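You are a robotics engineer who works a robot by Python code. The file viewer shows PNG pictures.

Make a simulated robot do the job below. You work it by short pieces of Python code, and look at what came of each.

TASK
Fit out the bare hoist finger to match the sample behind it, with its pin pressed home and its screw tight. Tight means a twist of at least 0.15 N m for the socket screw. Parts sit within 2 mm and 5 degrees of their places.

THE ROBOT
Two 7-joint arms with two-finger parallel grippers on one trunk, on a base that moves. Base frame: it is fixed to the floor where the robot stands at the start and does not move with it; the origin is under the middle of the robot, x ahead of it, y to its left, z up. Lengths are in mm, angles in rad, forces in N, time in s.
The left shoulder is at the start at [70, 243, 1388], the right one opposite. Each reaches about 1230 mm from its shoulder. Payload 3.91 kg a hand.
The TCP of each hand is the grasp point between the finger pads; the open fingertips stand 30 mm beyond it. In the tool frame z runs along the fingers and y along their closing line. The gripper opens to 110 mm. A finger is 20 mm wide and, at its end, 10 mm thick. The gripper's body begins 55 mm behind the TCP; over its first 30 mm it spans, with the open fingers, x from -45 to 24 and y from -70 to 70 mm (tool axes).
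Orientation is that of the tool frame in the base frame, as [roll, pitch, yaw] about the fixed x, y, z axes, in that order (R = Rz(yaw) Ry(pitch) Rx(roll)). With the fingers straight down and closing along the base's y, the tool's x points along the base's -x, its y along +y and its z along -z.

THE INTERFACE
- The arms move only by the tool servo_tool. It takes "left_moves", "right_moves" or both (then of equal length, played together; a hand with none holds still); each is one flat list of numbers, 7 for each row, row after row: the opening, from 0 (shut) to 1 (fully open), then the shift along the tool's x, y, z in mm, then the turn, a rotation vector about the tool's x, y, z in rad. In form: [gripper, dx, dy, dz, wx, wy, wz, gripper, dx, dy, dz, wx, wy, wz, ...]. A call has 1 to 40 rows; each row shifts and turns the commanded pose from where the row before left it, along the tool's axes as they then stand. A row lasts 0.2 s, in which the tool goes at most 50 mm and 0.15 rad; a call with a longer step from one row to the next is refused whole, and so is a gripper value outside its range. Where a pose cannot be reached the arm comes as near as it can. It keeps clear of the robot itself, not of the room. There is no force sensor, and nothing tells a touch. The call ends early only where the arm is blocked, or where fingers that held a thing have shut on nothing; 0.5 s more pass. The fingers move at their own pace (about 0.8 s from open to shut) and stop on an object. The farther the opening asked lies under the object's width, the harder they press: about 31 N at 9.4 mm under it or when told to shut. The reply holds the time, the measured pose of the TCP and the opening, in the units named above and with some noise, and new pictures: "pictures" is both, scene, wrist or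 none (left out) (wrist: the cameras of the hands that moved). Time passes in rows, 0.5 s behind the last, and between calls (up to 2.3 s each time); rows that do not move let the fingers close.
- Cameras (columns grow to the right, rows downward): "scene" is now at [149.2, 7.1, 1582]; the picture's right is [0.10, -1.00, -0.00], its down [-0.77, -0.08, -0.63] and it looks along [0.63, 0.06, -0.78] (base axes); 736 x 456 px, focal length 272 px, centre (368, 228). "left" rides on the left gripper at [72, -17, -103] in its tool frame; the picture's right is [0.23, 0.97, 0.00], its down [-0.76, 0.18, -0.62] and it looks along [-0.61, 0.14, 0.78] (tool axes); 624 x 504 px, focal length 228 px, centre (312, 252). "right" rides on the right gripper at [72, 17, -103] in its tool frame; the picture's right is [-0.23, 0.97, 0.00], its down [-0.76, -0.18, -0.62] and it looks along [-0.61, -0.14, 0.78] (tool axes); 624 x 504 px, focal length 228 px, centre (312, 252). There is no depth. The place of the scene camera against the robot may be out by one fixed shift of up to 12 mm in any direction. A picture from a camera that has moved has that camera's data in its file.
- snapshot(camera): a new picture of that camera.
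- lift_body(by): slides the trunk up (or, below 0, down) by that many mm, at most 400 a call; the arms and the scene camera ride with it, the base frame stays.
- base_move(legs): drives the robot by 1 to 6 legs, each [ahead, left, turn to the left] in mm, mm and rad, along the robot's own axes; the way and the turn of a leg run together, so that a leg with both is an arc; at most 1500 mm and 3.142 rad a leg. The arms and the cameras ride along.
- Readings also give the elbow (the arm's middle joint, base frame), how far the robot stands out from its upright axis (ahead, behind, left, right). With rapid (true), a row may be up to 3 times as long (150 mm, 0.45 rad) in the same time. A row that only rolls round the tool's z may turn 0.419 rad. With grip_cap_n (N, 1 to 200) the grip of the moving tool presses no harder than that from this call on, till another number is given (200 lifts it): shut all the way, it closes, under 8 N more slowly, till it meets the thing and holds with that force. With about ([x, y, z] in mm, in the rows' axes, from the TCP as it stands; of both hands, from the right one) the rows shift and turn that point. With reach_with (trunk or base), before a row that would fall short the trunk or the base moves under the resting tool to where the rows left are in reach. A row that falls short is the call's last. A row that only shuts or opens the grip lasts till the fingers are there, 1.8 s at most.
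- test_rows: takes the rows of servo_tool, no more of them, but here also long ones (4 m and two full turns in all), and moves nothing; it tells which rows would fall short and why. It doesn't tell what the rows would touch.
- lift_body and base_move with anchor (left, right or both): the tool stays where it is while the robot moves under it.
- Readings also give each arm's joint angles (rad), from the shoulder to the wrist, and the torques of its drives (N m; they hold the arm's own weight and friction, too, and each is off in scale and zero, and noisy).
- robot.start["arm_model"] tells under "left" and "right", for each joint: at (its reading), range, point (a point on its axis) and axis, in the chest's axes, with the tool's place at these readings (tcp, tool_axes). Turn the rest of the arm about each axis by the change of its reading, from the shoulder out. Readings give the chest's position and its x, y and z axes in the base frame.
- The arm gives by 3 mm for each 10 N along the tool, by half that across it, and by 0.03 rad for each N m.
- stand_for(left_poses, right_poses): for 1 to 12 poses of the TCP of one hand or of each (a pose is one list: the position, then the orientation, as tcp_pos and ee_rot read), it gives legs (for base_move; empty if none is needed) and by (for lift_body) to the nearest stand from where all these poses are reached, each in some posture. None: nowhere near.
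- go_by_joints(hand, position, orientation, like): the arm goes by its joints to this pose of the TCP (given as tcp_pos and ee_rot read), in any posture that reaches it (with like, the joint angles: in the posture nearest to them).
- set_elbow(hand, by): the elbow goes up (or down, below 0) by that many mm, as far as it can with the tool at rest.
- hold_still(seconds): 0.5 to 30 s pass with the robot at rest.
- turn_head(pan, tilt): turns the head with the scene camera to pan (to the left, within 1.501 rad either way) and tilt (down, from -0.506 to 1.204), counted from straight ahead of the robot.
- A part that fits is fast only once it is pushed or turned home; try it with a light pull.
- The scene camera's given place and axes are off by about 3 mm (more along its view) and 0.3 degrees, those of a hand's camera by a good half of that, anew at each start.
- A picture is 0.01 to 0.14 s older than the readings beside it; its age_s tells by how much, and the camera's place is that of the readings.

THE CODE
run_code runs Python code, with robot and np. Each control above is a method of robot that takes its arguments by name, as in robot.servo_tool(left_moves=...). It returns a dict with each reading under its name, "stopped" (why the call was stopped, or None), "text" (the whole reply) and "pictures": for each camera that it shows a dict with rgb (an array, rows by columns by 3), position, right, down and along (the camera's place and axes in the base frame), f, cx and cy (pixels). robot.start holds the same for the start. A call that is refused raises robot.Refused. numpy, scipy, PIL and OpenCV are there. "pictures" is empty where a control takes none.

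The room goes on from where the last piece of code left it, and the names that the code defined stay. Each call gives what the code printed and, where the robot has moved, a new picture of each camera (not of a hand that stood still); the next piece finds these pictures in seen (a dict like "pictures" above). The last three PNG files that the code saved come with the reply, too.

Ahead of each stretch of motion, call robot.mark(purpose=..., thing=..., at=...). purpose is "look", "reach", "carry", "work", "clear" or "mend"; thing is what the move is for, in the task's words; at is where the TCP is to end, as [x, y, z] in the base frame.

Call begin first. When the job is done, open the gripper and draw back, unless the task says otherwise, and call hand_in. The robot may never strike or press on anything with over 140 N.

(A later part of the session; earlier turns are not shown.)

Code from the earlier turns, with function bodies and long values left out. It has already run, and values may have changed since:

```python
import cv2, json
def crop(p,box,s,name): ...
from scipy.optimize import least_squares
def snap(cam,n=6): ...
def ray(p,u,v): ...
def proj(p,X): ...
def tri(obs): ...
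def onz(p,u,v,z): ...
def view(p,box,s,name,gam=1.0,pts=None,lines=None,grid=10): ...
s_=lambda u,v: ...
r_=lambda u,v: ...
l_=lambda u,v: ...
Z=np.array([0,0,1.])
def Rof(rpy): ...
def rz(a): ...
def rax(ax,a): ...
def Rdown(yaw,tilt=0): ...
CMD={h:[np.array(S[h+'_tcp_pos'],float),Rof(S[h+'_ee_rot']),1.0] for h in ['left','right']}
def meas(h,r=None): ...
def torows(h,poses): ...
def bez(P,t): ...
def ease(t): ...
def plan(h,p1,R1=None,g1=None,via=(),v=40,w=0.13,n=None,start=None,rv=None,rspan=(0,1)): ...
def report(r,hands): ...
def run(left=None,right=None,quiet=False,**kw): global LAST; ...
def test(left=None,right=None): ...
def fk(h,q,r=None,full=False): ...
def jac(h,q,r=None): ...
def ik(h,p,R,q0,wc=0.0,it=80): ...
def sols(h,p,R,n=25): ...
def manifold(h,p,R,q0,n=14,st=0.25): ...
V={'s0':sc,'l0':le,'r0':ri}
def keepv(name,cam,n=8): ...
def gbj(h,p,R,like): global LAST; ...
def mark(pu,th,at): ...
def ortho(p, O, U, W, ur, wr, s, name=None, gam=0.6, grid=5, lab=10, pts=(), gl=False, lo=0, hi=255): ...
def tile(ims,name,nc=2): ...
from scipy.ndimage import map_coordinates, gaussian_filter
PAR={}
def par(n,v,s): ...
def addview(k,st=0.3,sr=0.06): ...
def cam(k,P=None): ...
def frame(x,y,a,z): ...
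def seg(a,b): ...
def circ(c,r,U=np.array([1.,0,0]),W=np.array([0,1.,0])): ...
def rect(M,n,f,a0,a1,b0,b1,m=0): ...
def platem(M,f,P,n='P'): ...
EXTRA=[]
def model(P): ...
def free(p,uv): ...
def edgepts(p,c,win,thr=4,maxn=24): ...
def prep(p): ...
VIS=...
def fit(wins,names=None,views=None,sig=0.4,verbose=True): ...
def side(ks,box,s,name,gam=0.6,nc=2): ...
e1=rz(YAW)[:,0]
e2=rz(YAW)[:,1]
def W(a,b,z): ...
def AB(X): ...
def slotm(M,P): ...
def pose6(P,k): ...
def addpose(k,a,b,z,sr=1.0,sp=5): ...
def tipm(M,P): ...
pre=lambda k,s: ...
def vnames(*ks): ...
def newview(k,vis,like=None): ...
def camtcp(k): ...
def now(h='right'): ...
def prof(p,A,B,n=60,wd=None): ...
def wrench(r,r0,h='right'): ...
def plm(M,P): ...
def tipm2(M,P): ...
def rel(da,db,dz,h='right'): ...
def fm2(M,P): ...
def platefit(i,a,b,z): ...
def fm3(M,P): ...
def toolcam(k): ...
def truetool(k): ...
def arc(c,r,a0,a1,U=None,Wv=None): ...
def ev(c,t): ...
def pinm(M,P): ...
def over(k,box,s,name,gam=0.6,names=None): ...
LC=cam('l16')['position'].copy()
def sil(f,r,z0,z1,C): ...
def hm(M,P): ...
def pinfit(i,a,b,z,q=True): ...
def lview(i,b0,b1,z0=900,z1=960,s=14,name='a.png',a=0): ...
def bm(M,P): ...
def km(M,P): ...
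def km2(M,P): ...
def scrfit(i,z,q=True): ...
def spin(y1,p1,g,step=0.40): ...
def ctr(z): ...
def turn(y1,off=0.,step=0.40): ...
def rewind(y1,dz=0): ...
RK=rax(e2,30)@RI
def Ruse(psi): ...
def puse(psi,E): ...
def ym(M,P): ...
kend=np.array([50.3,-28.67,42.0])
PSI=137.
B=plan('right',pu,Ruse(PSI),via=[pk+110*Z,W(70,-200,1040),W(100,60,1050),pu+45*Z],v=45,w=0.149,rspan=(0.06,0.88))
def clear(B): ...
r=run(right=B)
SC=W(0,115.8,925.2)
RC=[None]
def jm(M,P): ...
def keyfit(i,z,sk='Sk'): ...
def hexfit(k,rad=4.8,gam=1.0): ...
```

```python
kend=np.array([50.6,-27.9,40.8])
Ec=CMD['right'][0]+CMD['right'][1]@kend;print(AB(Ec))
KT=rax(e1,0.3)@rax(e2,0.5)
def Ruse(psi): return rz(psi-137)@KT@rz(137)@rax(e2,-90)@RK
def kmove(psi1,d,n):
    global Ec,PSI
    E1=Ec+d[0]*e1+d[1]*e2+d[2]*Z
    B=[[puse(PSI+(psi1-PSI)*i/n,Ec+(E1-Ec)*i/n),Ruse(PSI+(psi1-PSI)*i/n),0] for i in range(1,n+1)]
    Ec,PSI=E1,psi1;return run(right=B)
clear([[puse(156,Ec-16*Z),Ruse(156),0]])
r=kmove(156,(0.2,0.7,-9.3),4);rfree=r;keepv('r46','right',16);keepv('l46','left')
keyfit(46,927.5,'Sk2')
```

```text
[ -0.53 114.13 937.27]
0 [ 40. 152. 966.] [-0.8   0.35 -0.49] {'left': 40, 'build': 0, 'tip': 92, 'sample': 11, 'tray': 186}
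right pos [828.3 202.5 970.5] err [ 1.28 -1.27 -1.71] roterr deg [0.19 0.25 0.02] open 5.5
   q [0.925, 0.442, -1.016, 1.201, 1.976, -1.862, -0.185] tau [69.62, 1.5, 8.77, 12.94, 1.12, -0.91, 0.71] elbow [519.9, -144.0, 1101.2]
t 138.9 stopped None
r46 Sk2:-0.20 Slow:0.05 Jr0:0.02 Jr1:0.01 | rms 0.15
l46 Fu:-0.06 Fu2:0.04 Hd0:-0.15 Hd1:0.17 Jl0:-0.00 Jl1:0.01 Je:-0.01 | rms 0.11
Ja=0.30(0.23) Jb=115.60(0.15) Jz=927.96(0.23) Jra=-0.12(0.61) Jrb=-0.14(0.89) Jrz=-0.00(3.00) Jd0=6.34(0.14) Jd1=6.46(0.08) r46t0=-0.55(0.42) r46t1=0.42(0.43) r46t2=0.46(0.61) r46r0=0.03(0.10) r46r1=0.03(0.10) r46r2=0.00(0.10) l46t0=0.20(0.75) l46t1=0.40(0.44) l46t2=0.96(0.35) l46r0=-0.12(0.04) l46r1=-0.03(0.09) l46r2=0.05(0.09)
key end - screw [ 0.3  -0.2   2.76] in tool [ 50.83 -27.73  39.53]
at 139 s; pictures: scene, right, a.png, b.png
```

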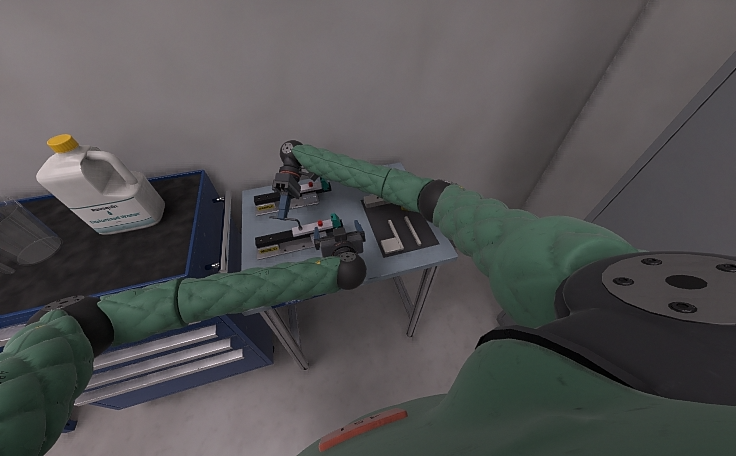

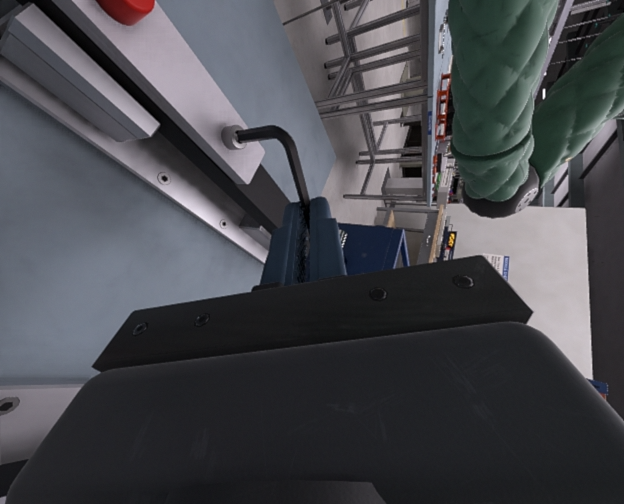

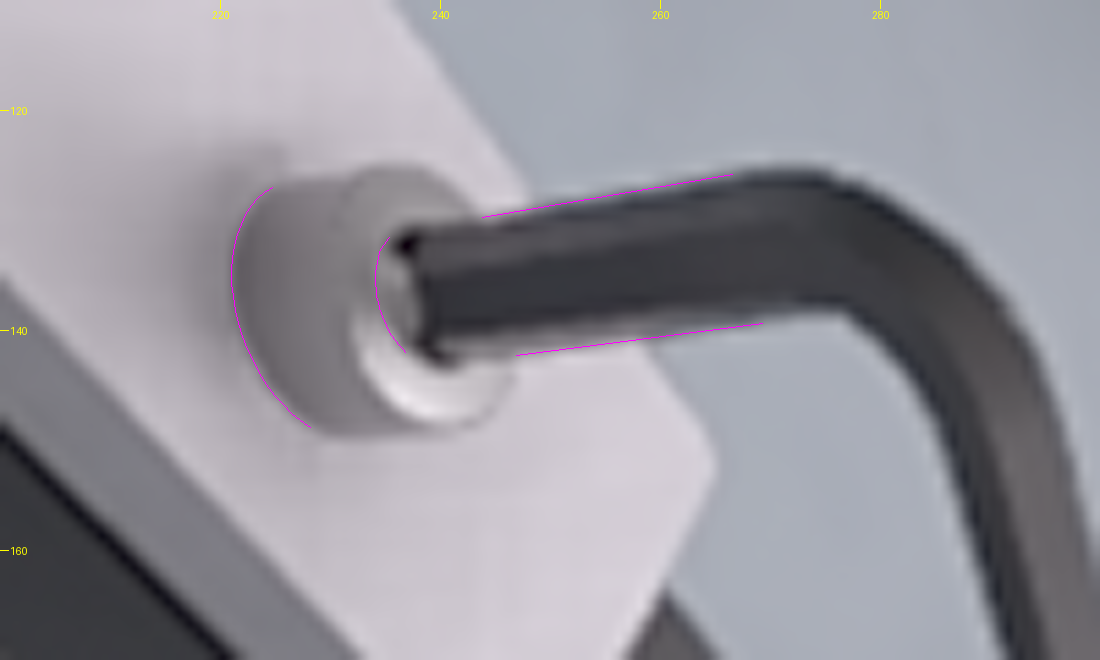

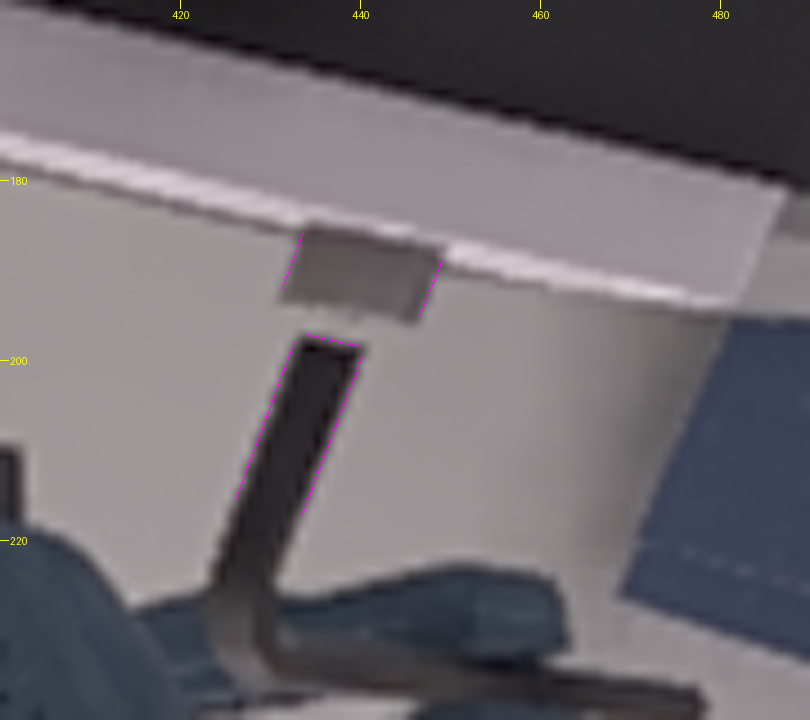

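```python
mark('work','socket screw (with the hex key)',puse(110,Ec-7*Z))
r=kmove(153,(-0.2,0.1,-4.6),3);print(wrench(r,rfree));keepv('r47','right');keepv('l47','left')
def kv(i,j):
    tile([lview(i,100,160,915,970,10,None),lview(j,100,160,915,970,10,None)],'a.png');side([f'r{i}',f'r{j}'],(210,110,320,220),6,'b.png')
kv(46,47)
```

```text
right pos [830.3 200.1 967.9] err [ 2.05 -1.28  0.29] roterr deg [-0.08  0.17  0.27] open 5.5
   q [0.946, 0.469, -1.073, 1.21, 2.023, -1.791, -0.176] tau [65.53, 2.57, 7.51, 11.41, 0.18, -0.99, 0.54] elbow [522.5, -159.5, 1112.2]
t 139.9 stopped None
[ 0.58 -1.34 -4.86  0.09 -0.09  0.14]
at 140 s; pictures: scene, a.png, b.png
```

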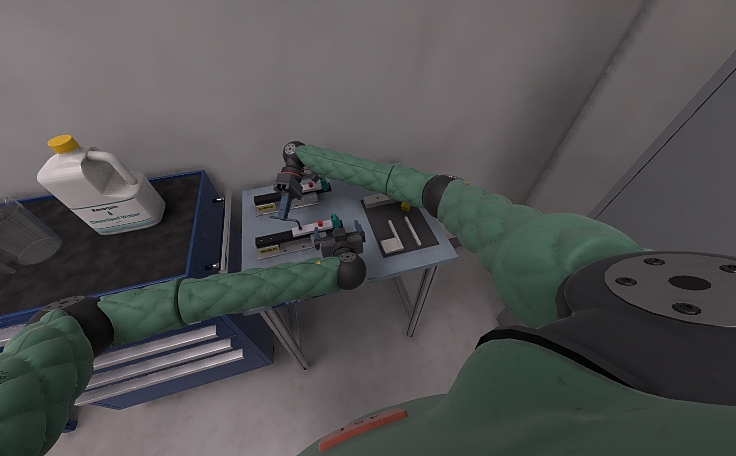

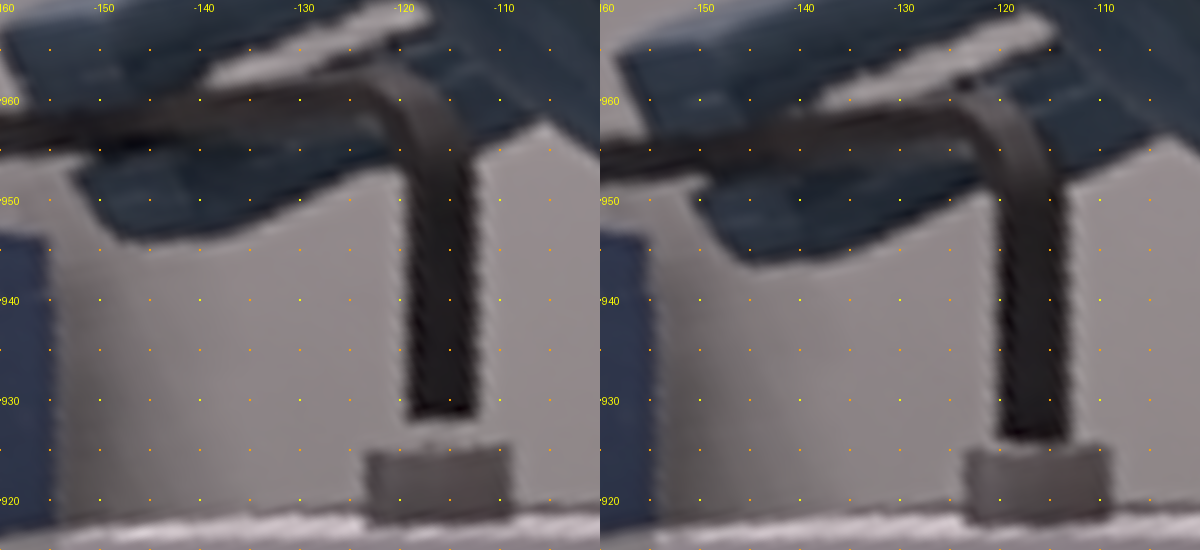

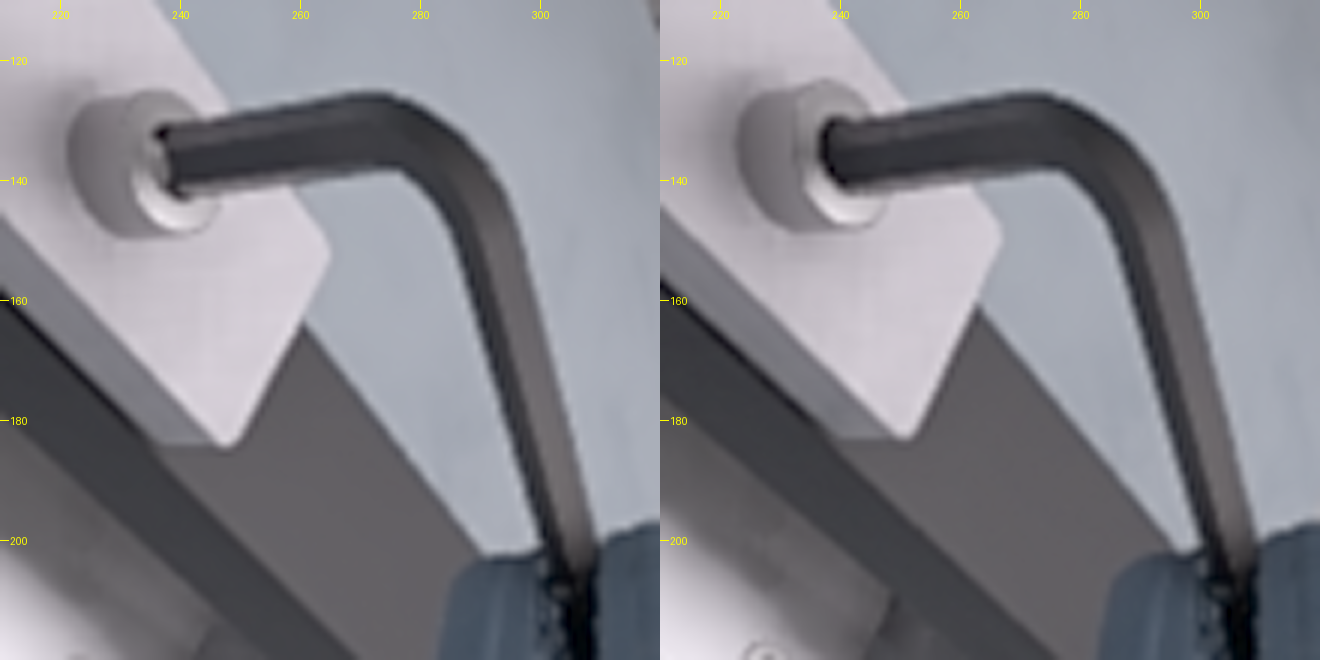

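```python
keyfit(47,925.6,'Sk2')
```

```text
r47 Sk2:-0.45 Slow:0.10 Jr0:0.02 Jr1:0.01 | rms 0.18
l47 Fu:-0.04 Fu2:0.03 Hd0:-0.17 Hd1:0.24 Jl0:-0.00 Jl1:0.01 Je:-0.02 | rms 0.09
Ja=0.15(0.22) Jb=116.25(0.16) Jz=925.78(0.23) Jra=-0.21(0.64) Jrb=-0.41(0.86) Jrz=-0.01(3.00) Jd0=6.41(0.14) Jd1=6.52(0.08) r47t0=-0.93(0.41) r47t1=0.93(0.44) r47t2=0.74(0.62) r47r0=0.05(0.10) r47r1=0.05(0.10) r47r2=0.00(0.10) l47t0=0.24(0.75) l47t1=0.32(0.44) l47t2=0.94(0.35) l47r0=-0.12(0.04) l47r1=-0.03(0.09) l47r2=0.05(0.09)
key end - screw [0.15 0.45 0.58] in tool [ 50.65 -28.26  40.9 ]
at 140 s; pictures: a.png, b.png
```

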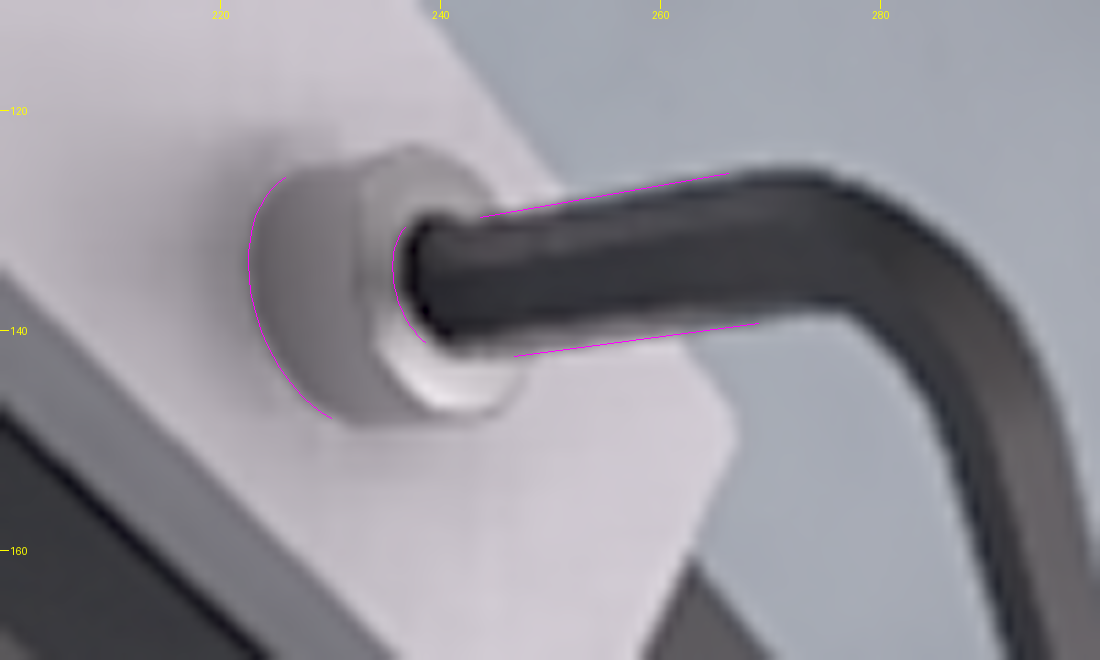

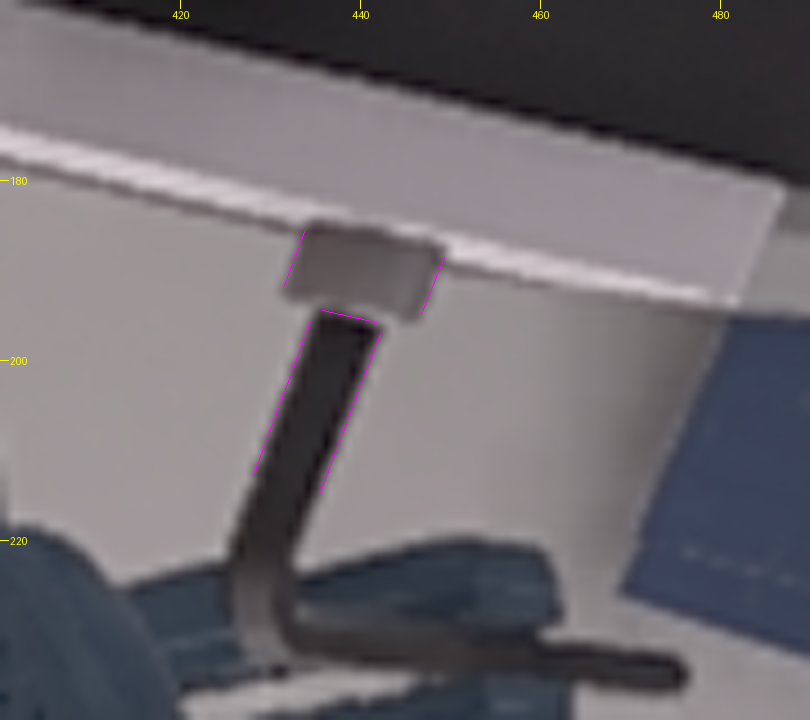

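```python
rfree=r
r=kmove(150,(-0.2,-0.6,-2.4),2);print(wrench(r,rfree));keepv('r48','right');keepv('l48','left');kv(47,48)
```

```text
right pos [830.3 198.1 966.6] err [ 1.11 -0.14  1.39] roterr deg [-0.04  0.46  0.18] open 5.5
   q [0.935, 0.482, -1.061, 1.22, 2.028, -1.756, -0.147] tau [61.5, 4.22, 5.62, 10.93, -1.05, -1.19, 0.33] elbow [516.4, -167.3, 1107.2]
t 140.6 stopped None
[-3.65 -2.89 -3.79 -0.04 -0.87 -0.28]
at 141 s; pictures: scene, right, a.png, b.png
```

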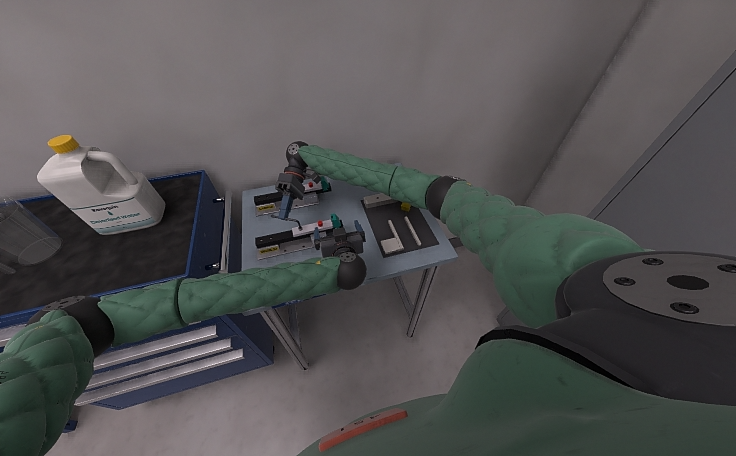

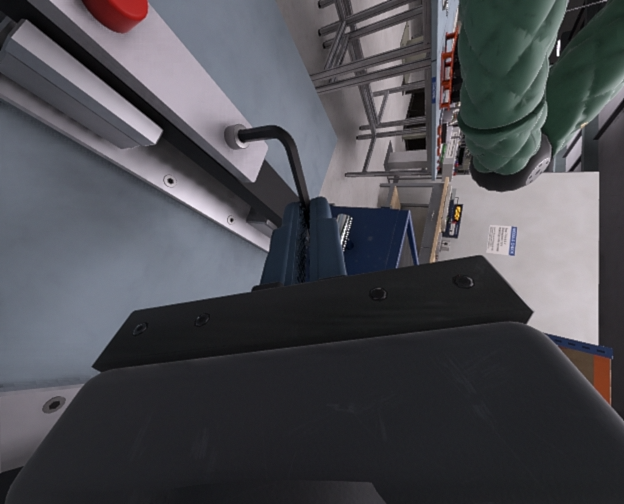

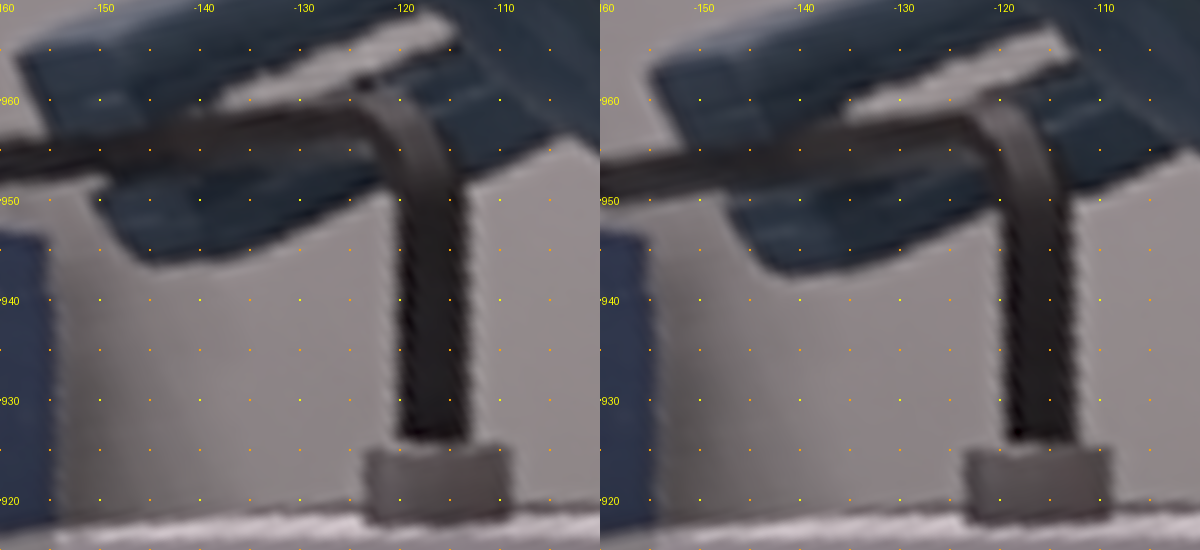

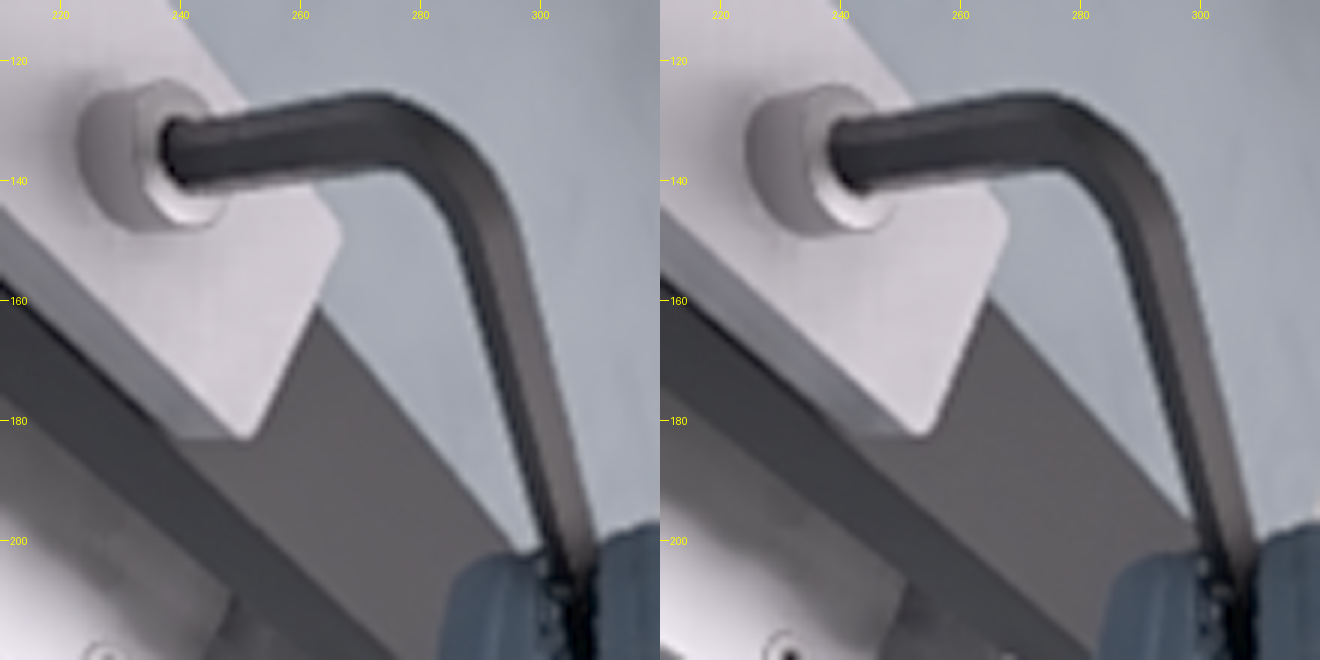

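```python
keyfit(48,925.5,'Sk2')
```

```text
r48 Sk2:-0.42 Slow:0.09 Jr0:0.01 Jr1:-0.01 | rms 0.17
l48 Fu:-0.05 Fu2:0.02 Hd0:-0.15 Hd1:0.19 Jl0:-0.01 Jl1:0.03 Je:0.01 | rms 0.10
Ja=0.09(0.21) Jb=115.60(0.16) Jz=925.79(0.23) Jra=-0.90(0.66) Jrb=-0.37(0.81) Jrz=-0.01(3.00) Jd0=6.40(0.14) Jd1=6.52(0.08) r48t0=-1.03(0.39) r48t1=0.47(0.46) r48t2=0.51(0.62) r48r0=0.03(0.10) r48r1=0.04(0.10) r48r2=0.02(0.10) l48t0=0.21(0.75) l48t1=0.38(0.44) l48t2=0.98(0.35) l48r0=-0.13(0.04) l48r1=-0.03(0.09) l48r2=0.05(0.09)
key end - screw [ 0.09 -0.2   0.59] in tool [ 50.86 -27.43  40.04]
at 141 s; pictures: a.png, b.png
```

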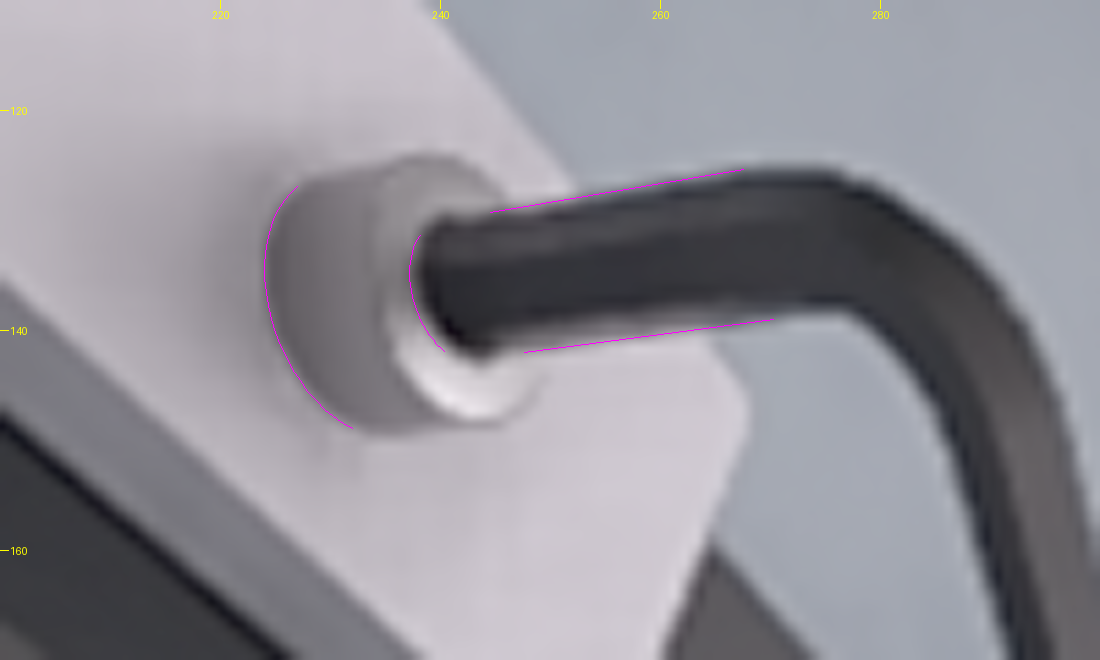

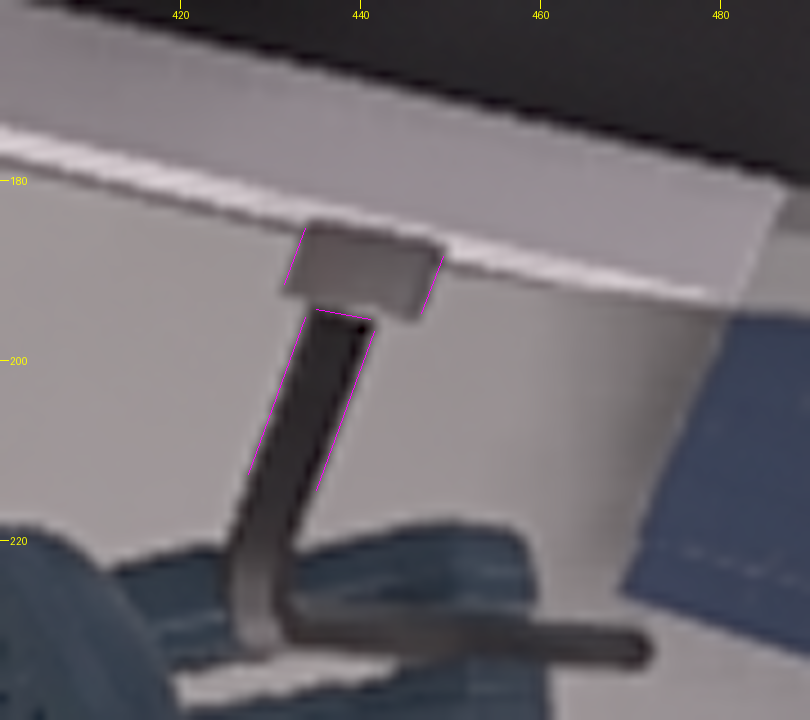

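```python
r=kmove(143,(0.1,0.1,0),3);keepv('r49','right');keepv('l49','left');last=49
if r['right_joint torques'][6]<0.47:
    r=kmove(136,(0.1,0,0),3);keepv('r50','right');keepv('l50','left');last=50
kv(last-1,last)
```

```text
right pos [833.6 192.2 965.8] err [1.88 0.18 0.59] roterr deg [ 0.09  0.37 -0.1 ] open 5.5
   q [0.902, 0.517, -1.028, 1.265, 2.028, -1.658, -0.079] tau [63.0, 5.62, 7.57, 11.58, -0.03, -1.09, 0.53] elbow [502.0, -184.1, 1102.7]
t 141.5 stopped None
at 142 s; pictures: scene, right, a.png, b.png
```

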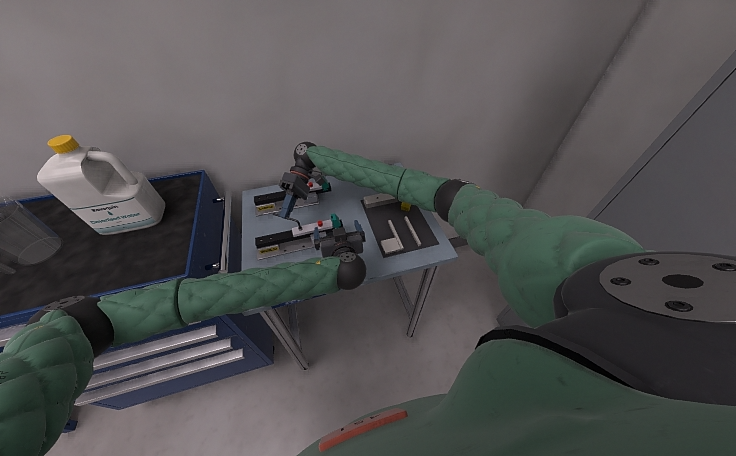

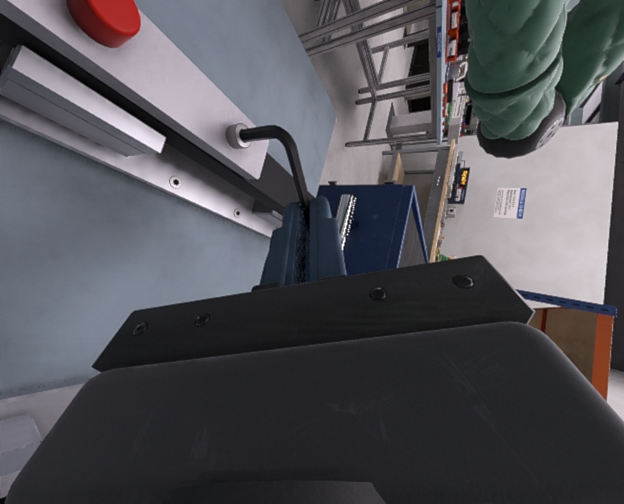

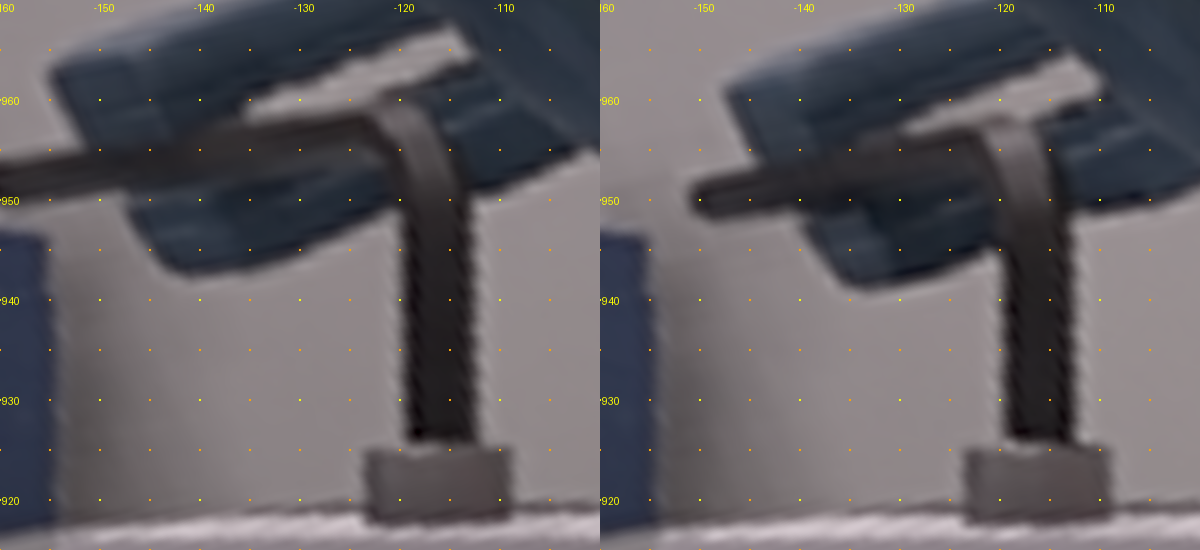

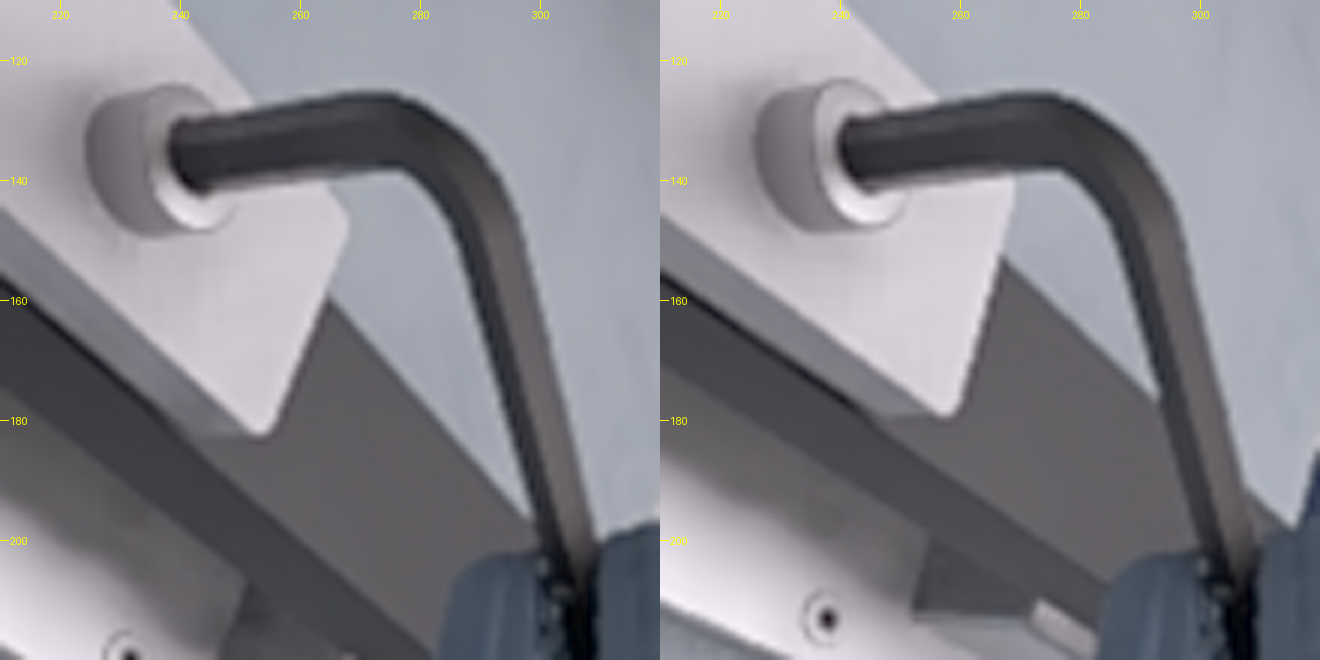

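```python
rin=r
r=kmove(142,(0,0,-2.8),2);print(wrench(r,rin));keepv('r51','right');keepv('l51','left');kv(49,51)
```

```text
right pos [832.9 190.4 963.3] err [ 0.9  -0.7   0.89] roterr deg [ 0.08  0.13 -0.07] open 5.5
   q [0.894, 0.524, -1.021, 1.274, 2.025, -1.641, -0.073] tau [59.0, 5.38, 5.28, 11.66, -0.44, -1.68, 0.49] elbow [497.7, -187.0, 1105.0]
t 142.4 stopped None
[-3.39 -0.81 -3.2  -0.03 -0.02  0.1 ]
at 142 s; pictures: scene, a.png, b.png
```

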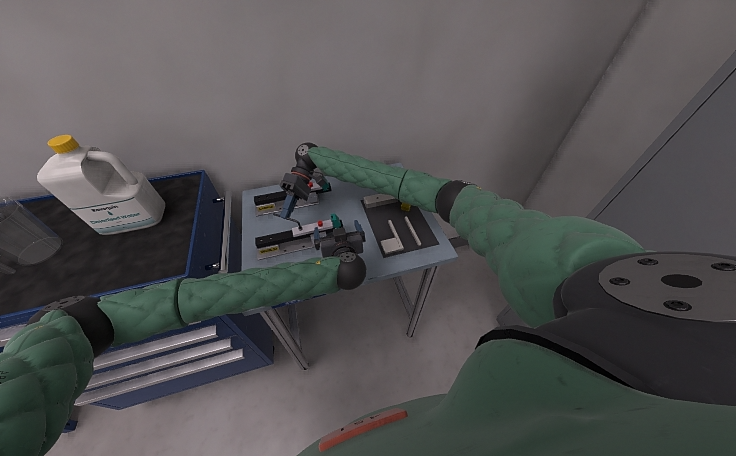

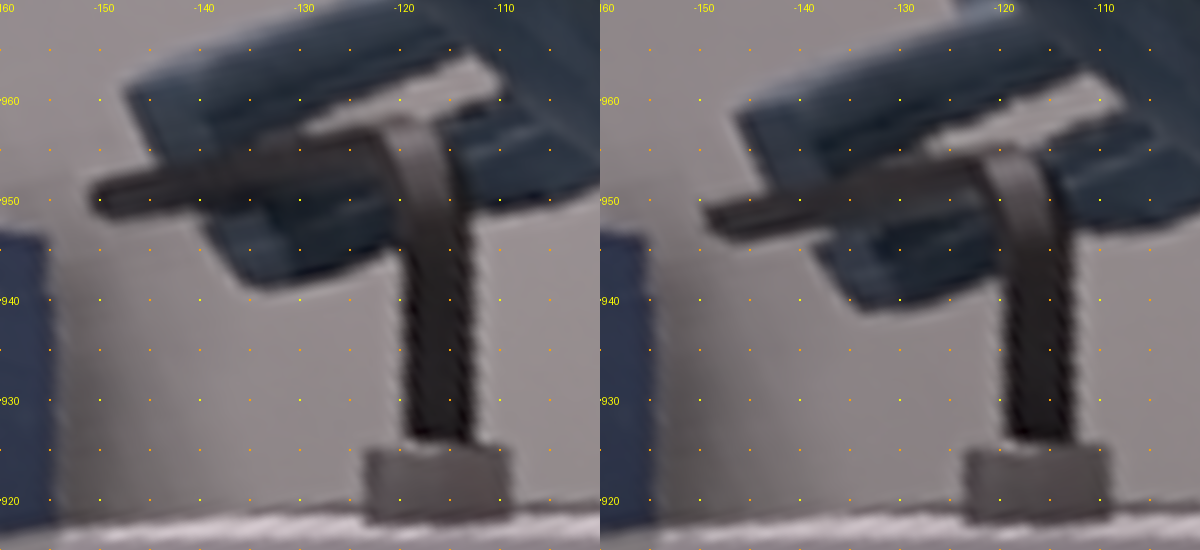

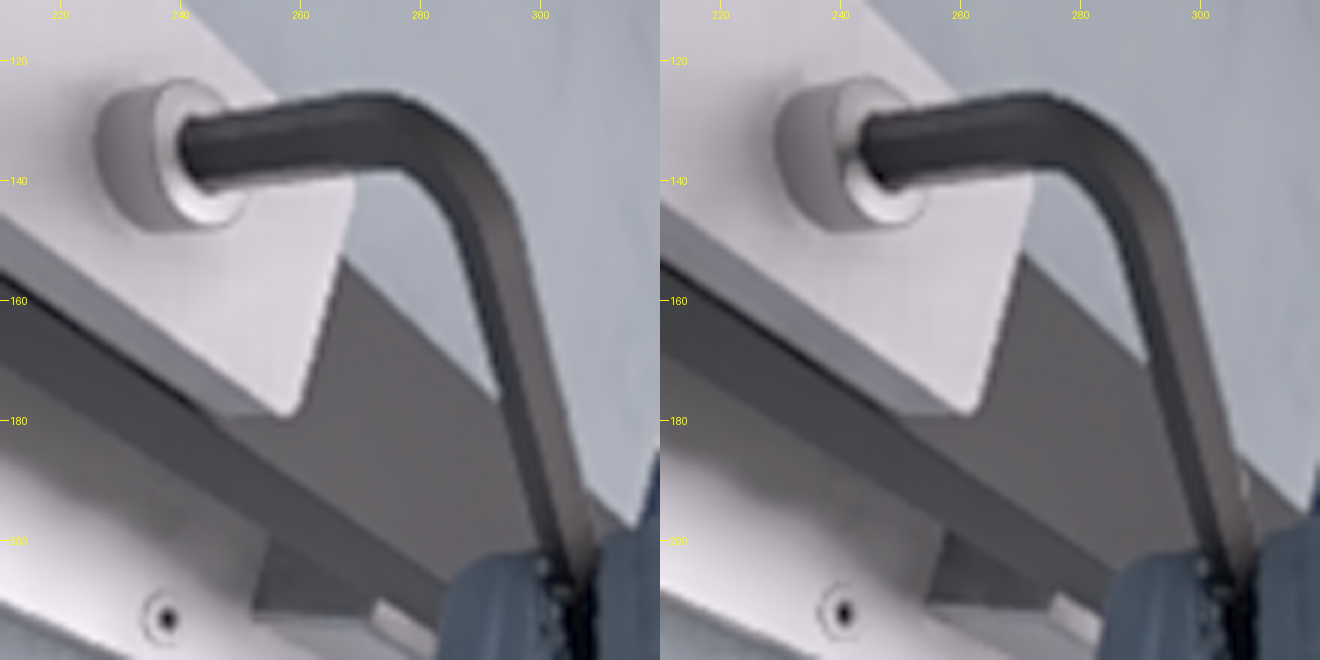

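```python
def keytrack(k):
    I=V[k]['rgbf'].mean(2)
    def edge(pr,sg):
        g=np.clip(sg*np.diff(gaussian_filter(pr,.6)),0,None);j=g.argmax();w=np.clip(g-.4*g.max(),0,None)*(np.abs(np.arange(len(g))-j)<3);return (w*np.arange(len(g))).sum()/w.sum()+1
    return np.array([120+edge(I[120:131,262:270].mean(1),-1),290+edge(I[146:150,290:302].mean(0),1),278+edge(I[150:154,278:291].mean(0),-1)])
def Mscrew(r,r0):
    w=wrench(r,r0);d=(AB(CMD['right'][0])-AB(SC))/1000;return w,w[5]+np.cross(d,w[:3])[2]
for k in ['r45','r46','r48','r49','r51']: print(k,keytrack(k))
k0=keytrack('r51');rin=r;idx=[51]
def step(dpsi,d=(0,0,0)):
    r=kmove(PSI-dpsi,d,2);idx[0]+=1;keepv(f'r{idx[0]}','right');keepv(f'l{idx[0]}','left')
    s=keytrack(f'r{idx[0]}')-k0;print('psi',PSI,'slip px',s,Mscrew(r,rin));return r,s
for dp in (6,4,4,4):
    r,s=step(dp)
    if np.abs(s).max()>0.7 or r['stopped']: break
kv(51,idx[0])
```

```text
r45 [125.85 296.47 285.89]
r46 [125.82 296.55 285.9 ]
r48 [125.6  296.89 286.44]
r49 [125.6  297.01 286.39]
r51 [125.7  296.66 286.33]
right pos [835.  185.3 964.3] err [ 1.66 -0.18  1.89] roterr deg [ 0.34  0.15 -0.09] open 5.5
   q [0.866, 0.552, -0.993, 1.311, 2.025, -1.56, -0.017] tau [59.91, 6.22, 6.93, 11.51, -0.42, -1.23, 0.57] elbow [485.3, -200.1, 1092.3]
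t 143.1 stopped None
psi 136 slip px [-0.02 -0.05 -0.02] (array([ 0.08, -1.05,  1.67,  0.04, -0.28, -0.55]), np.float64(-0.6040521655856618))
right pos [834.6 181.7 964.4] err [0.69 0.03 1.99] roterr deg [0.43 0.11 0.19] open 5.5
   q [0.846, 0.569, -0.976, 1.339, 2.021, -1.506, 0.016] tau [59.41, 7.91, 6.53, 11.93, -0.04, -1.36, 0.75] elbow [472.5, -212.7, 1091.3]
t 143.7 stopped None
psi 132 slip px [ 0.53 -0.41 -0.84] (array([-3.94, -3.78,  2.62,  0.27, -0.34, -1.3 ]), np.float64(-1.4329073351792876))
at 144 s; pictures: scene, right, a.png, b.png
```

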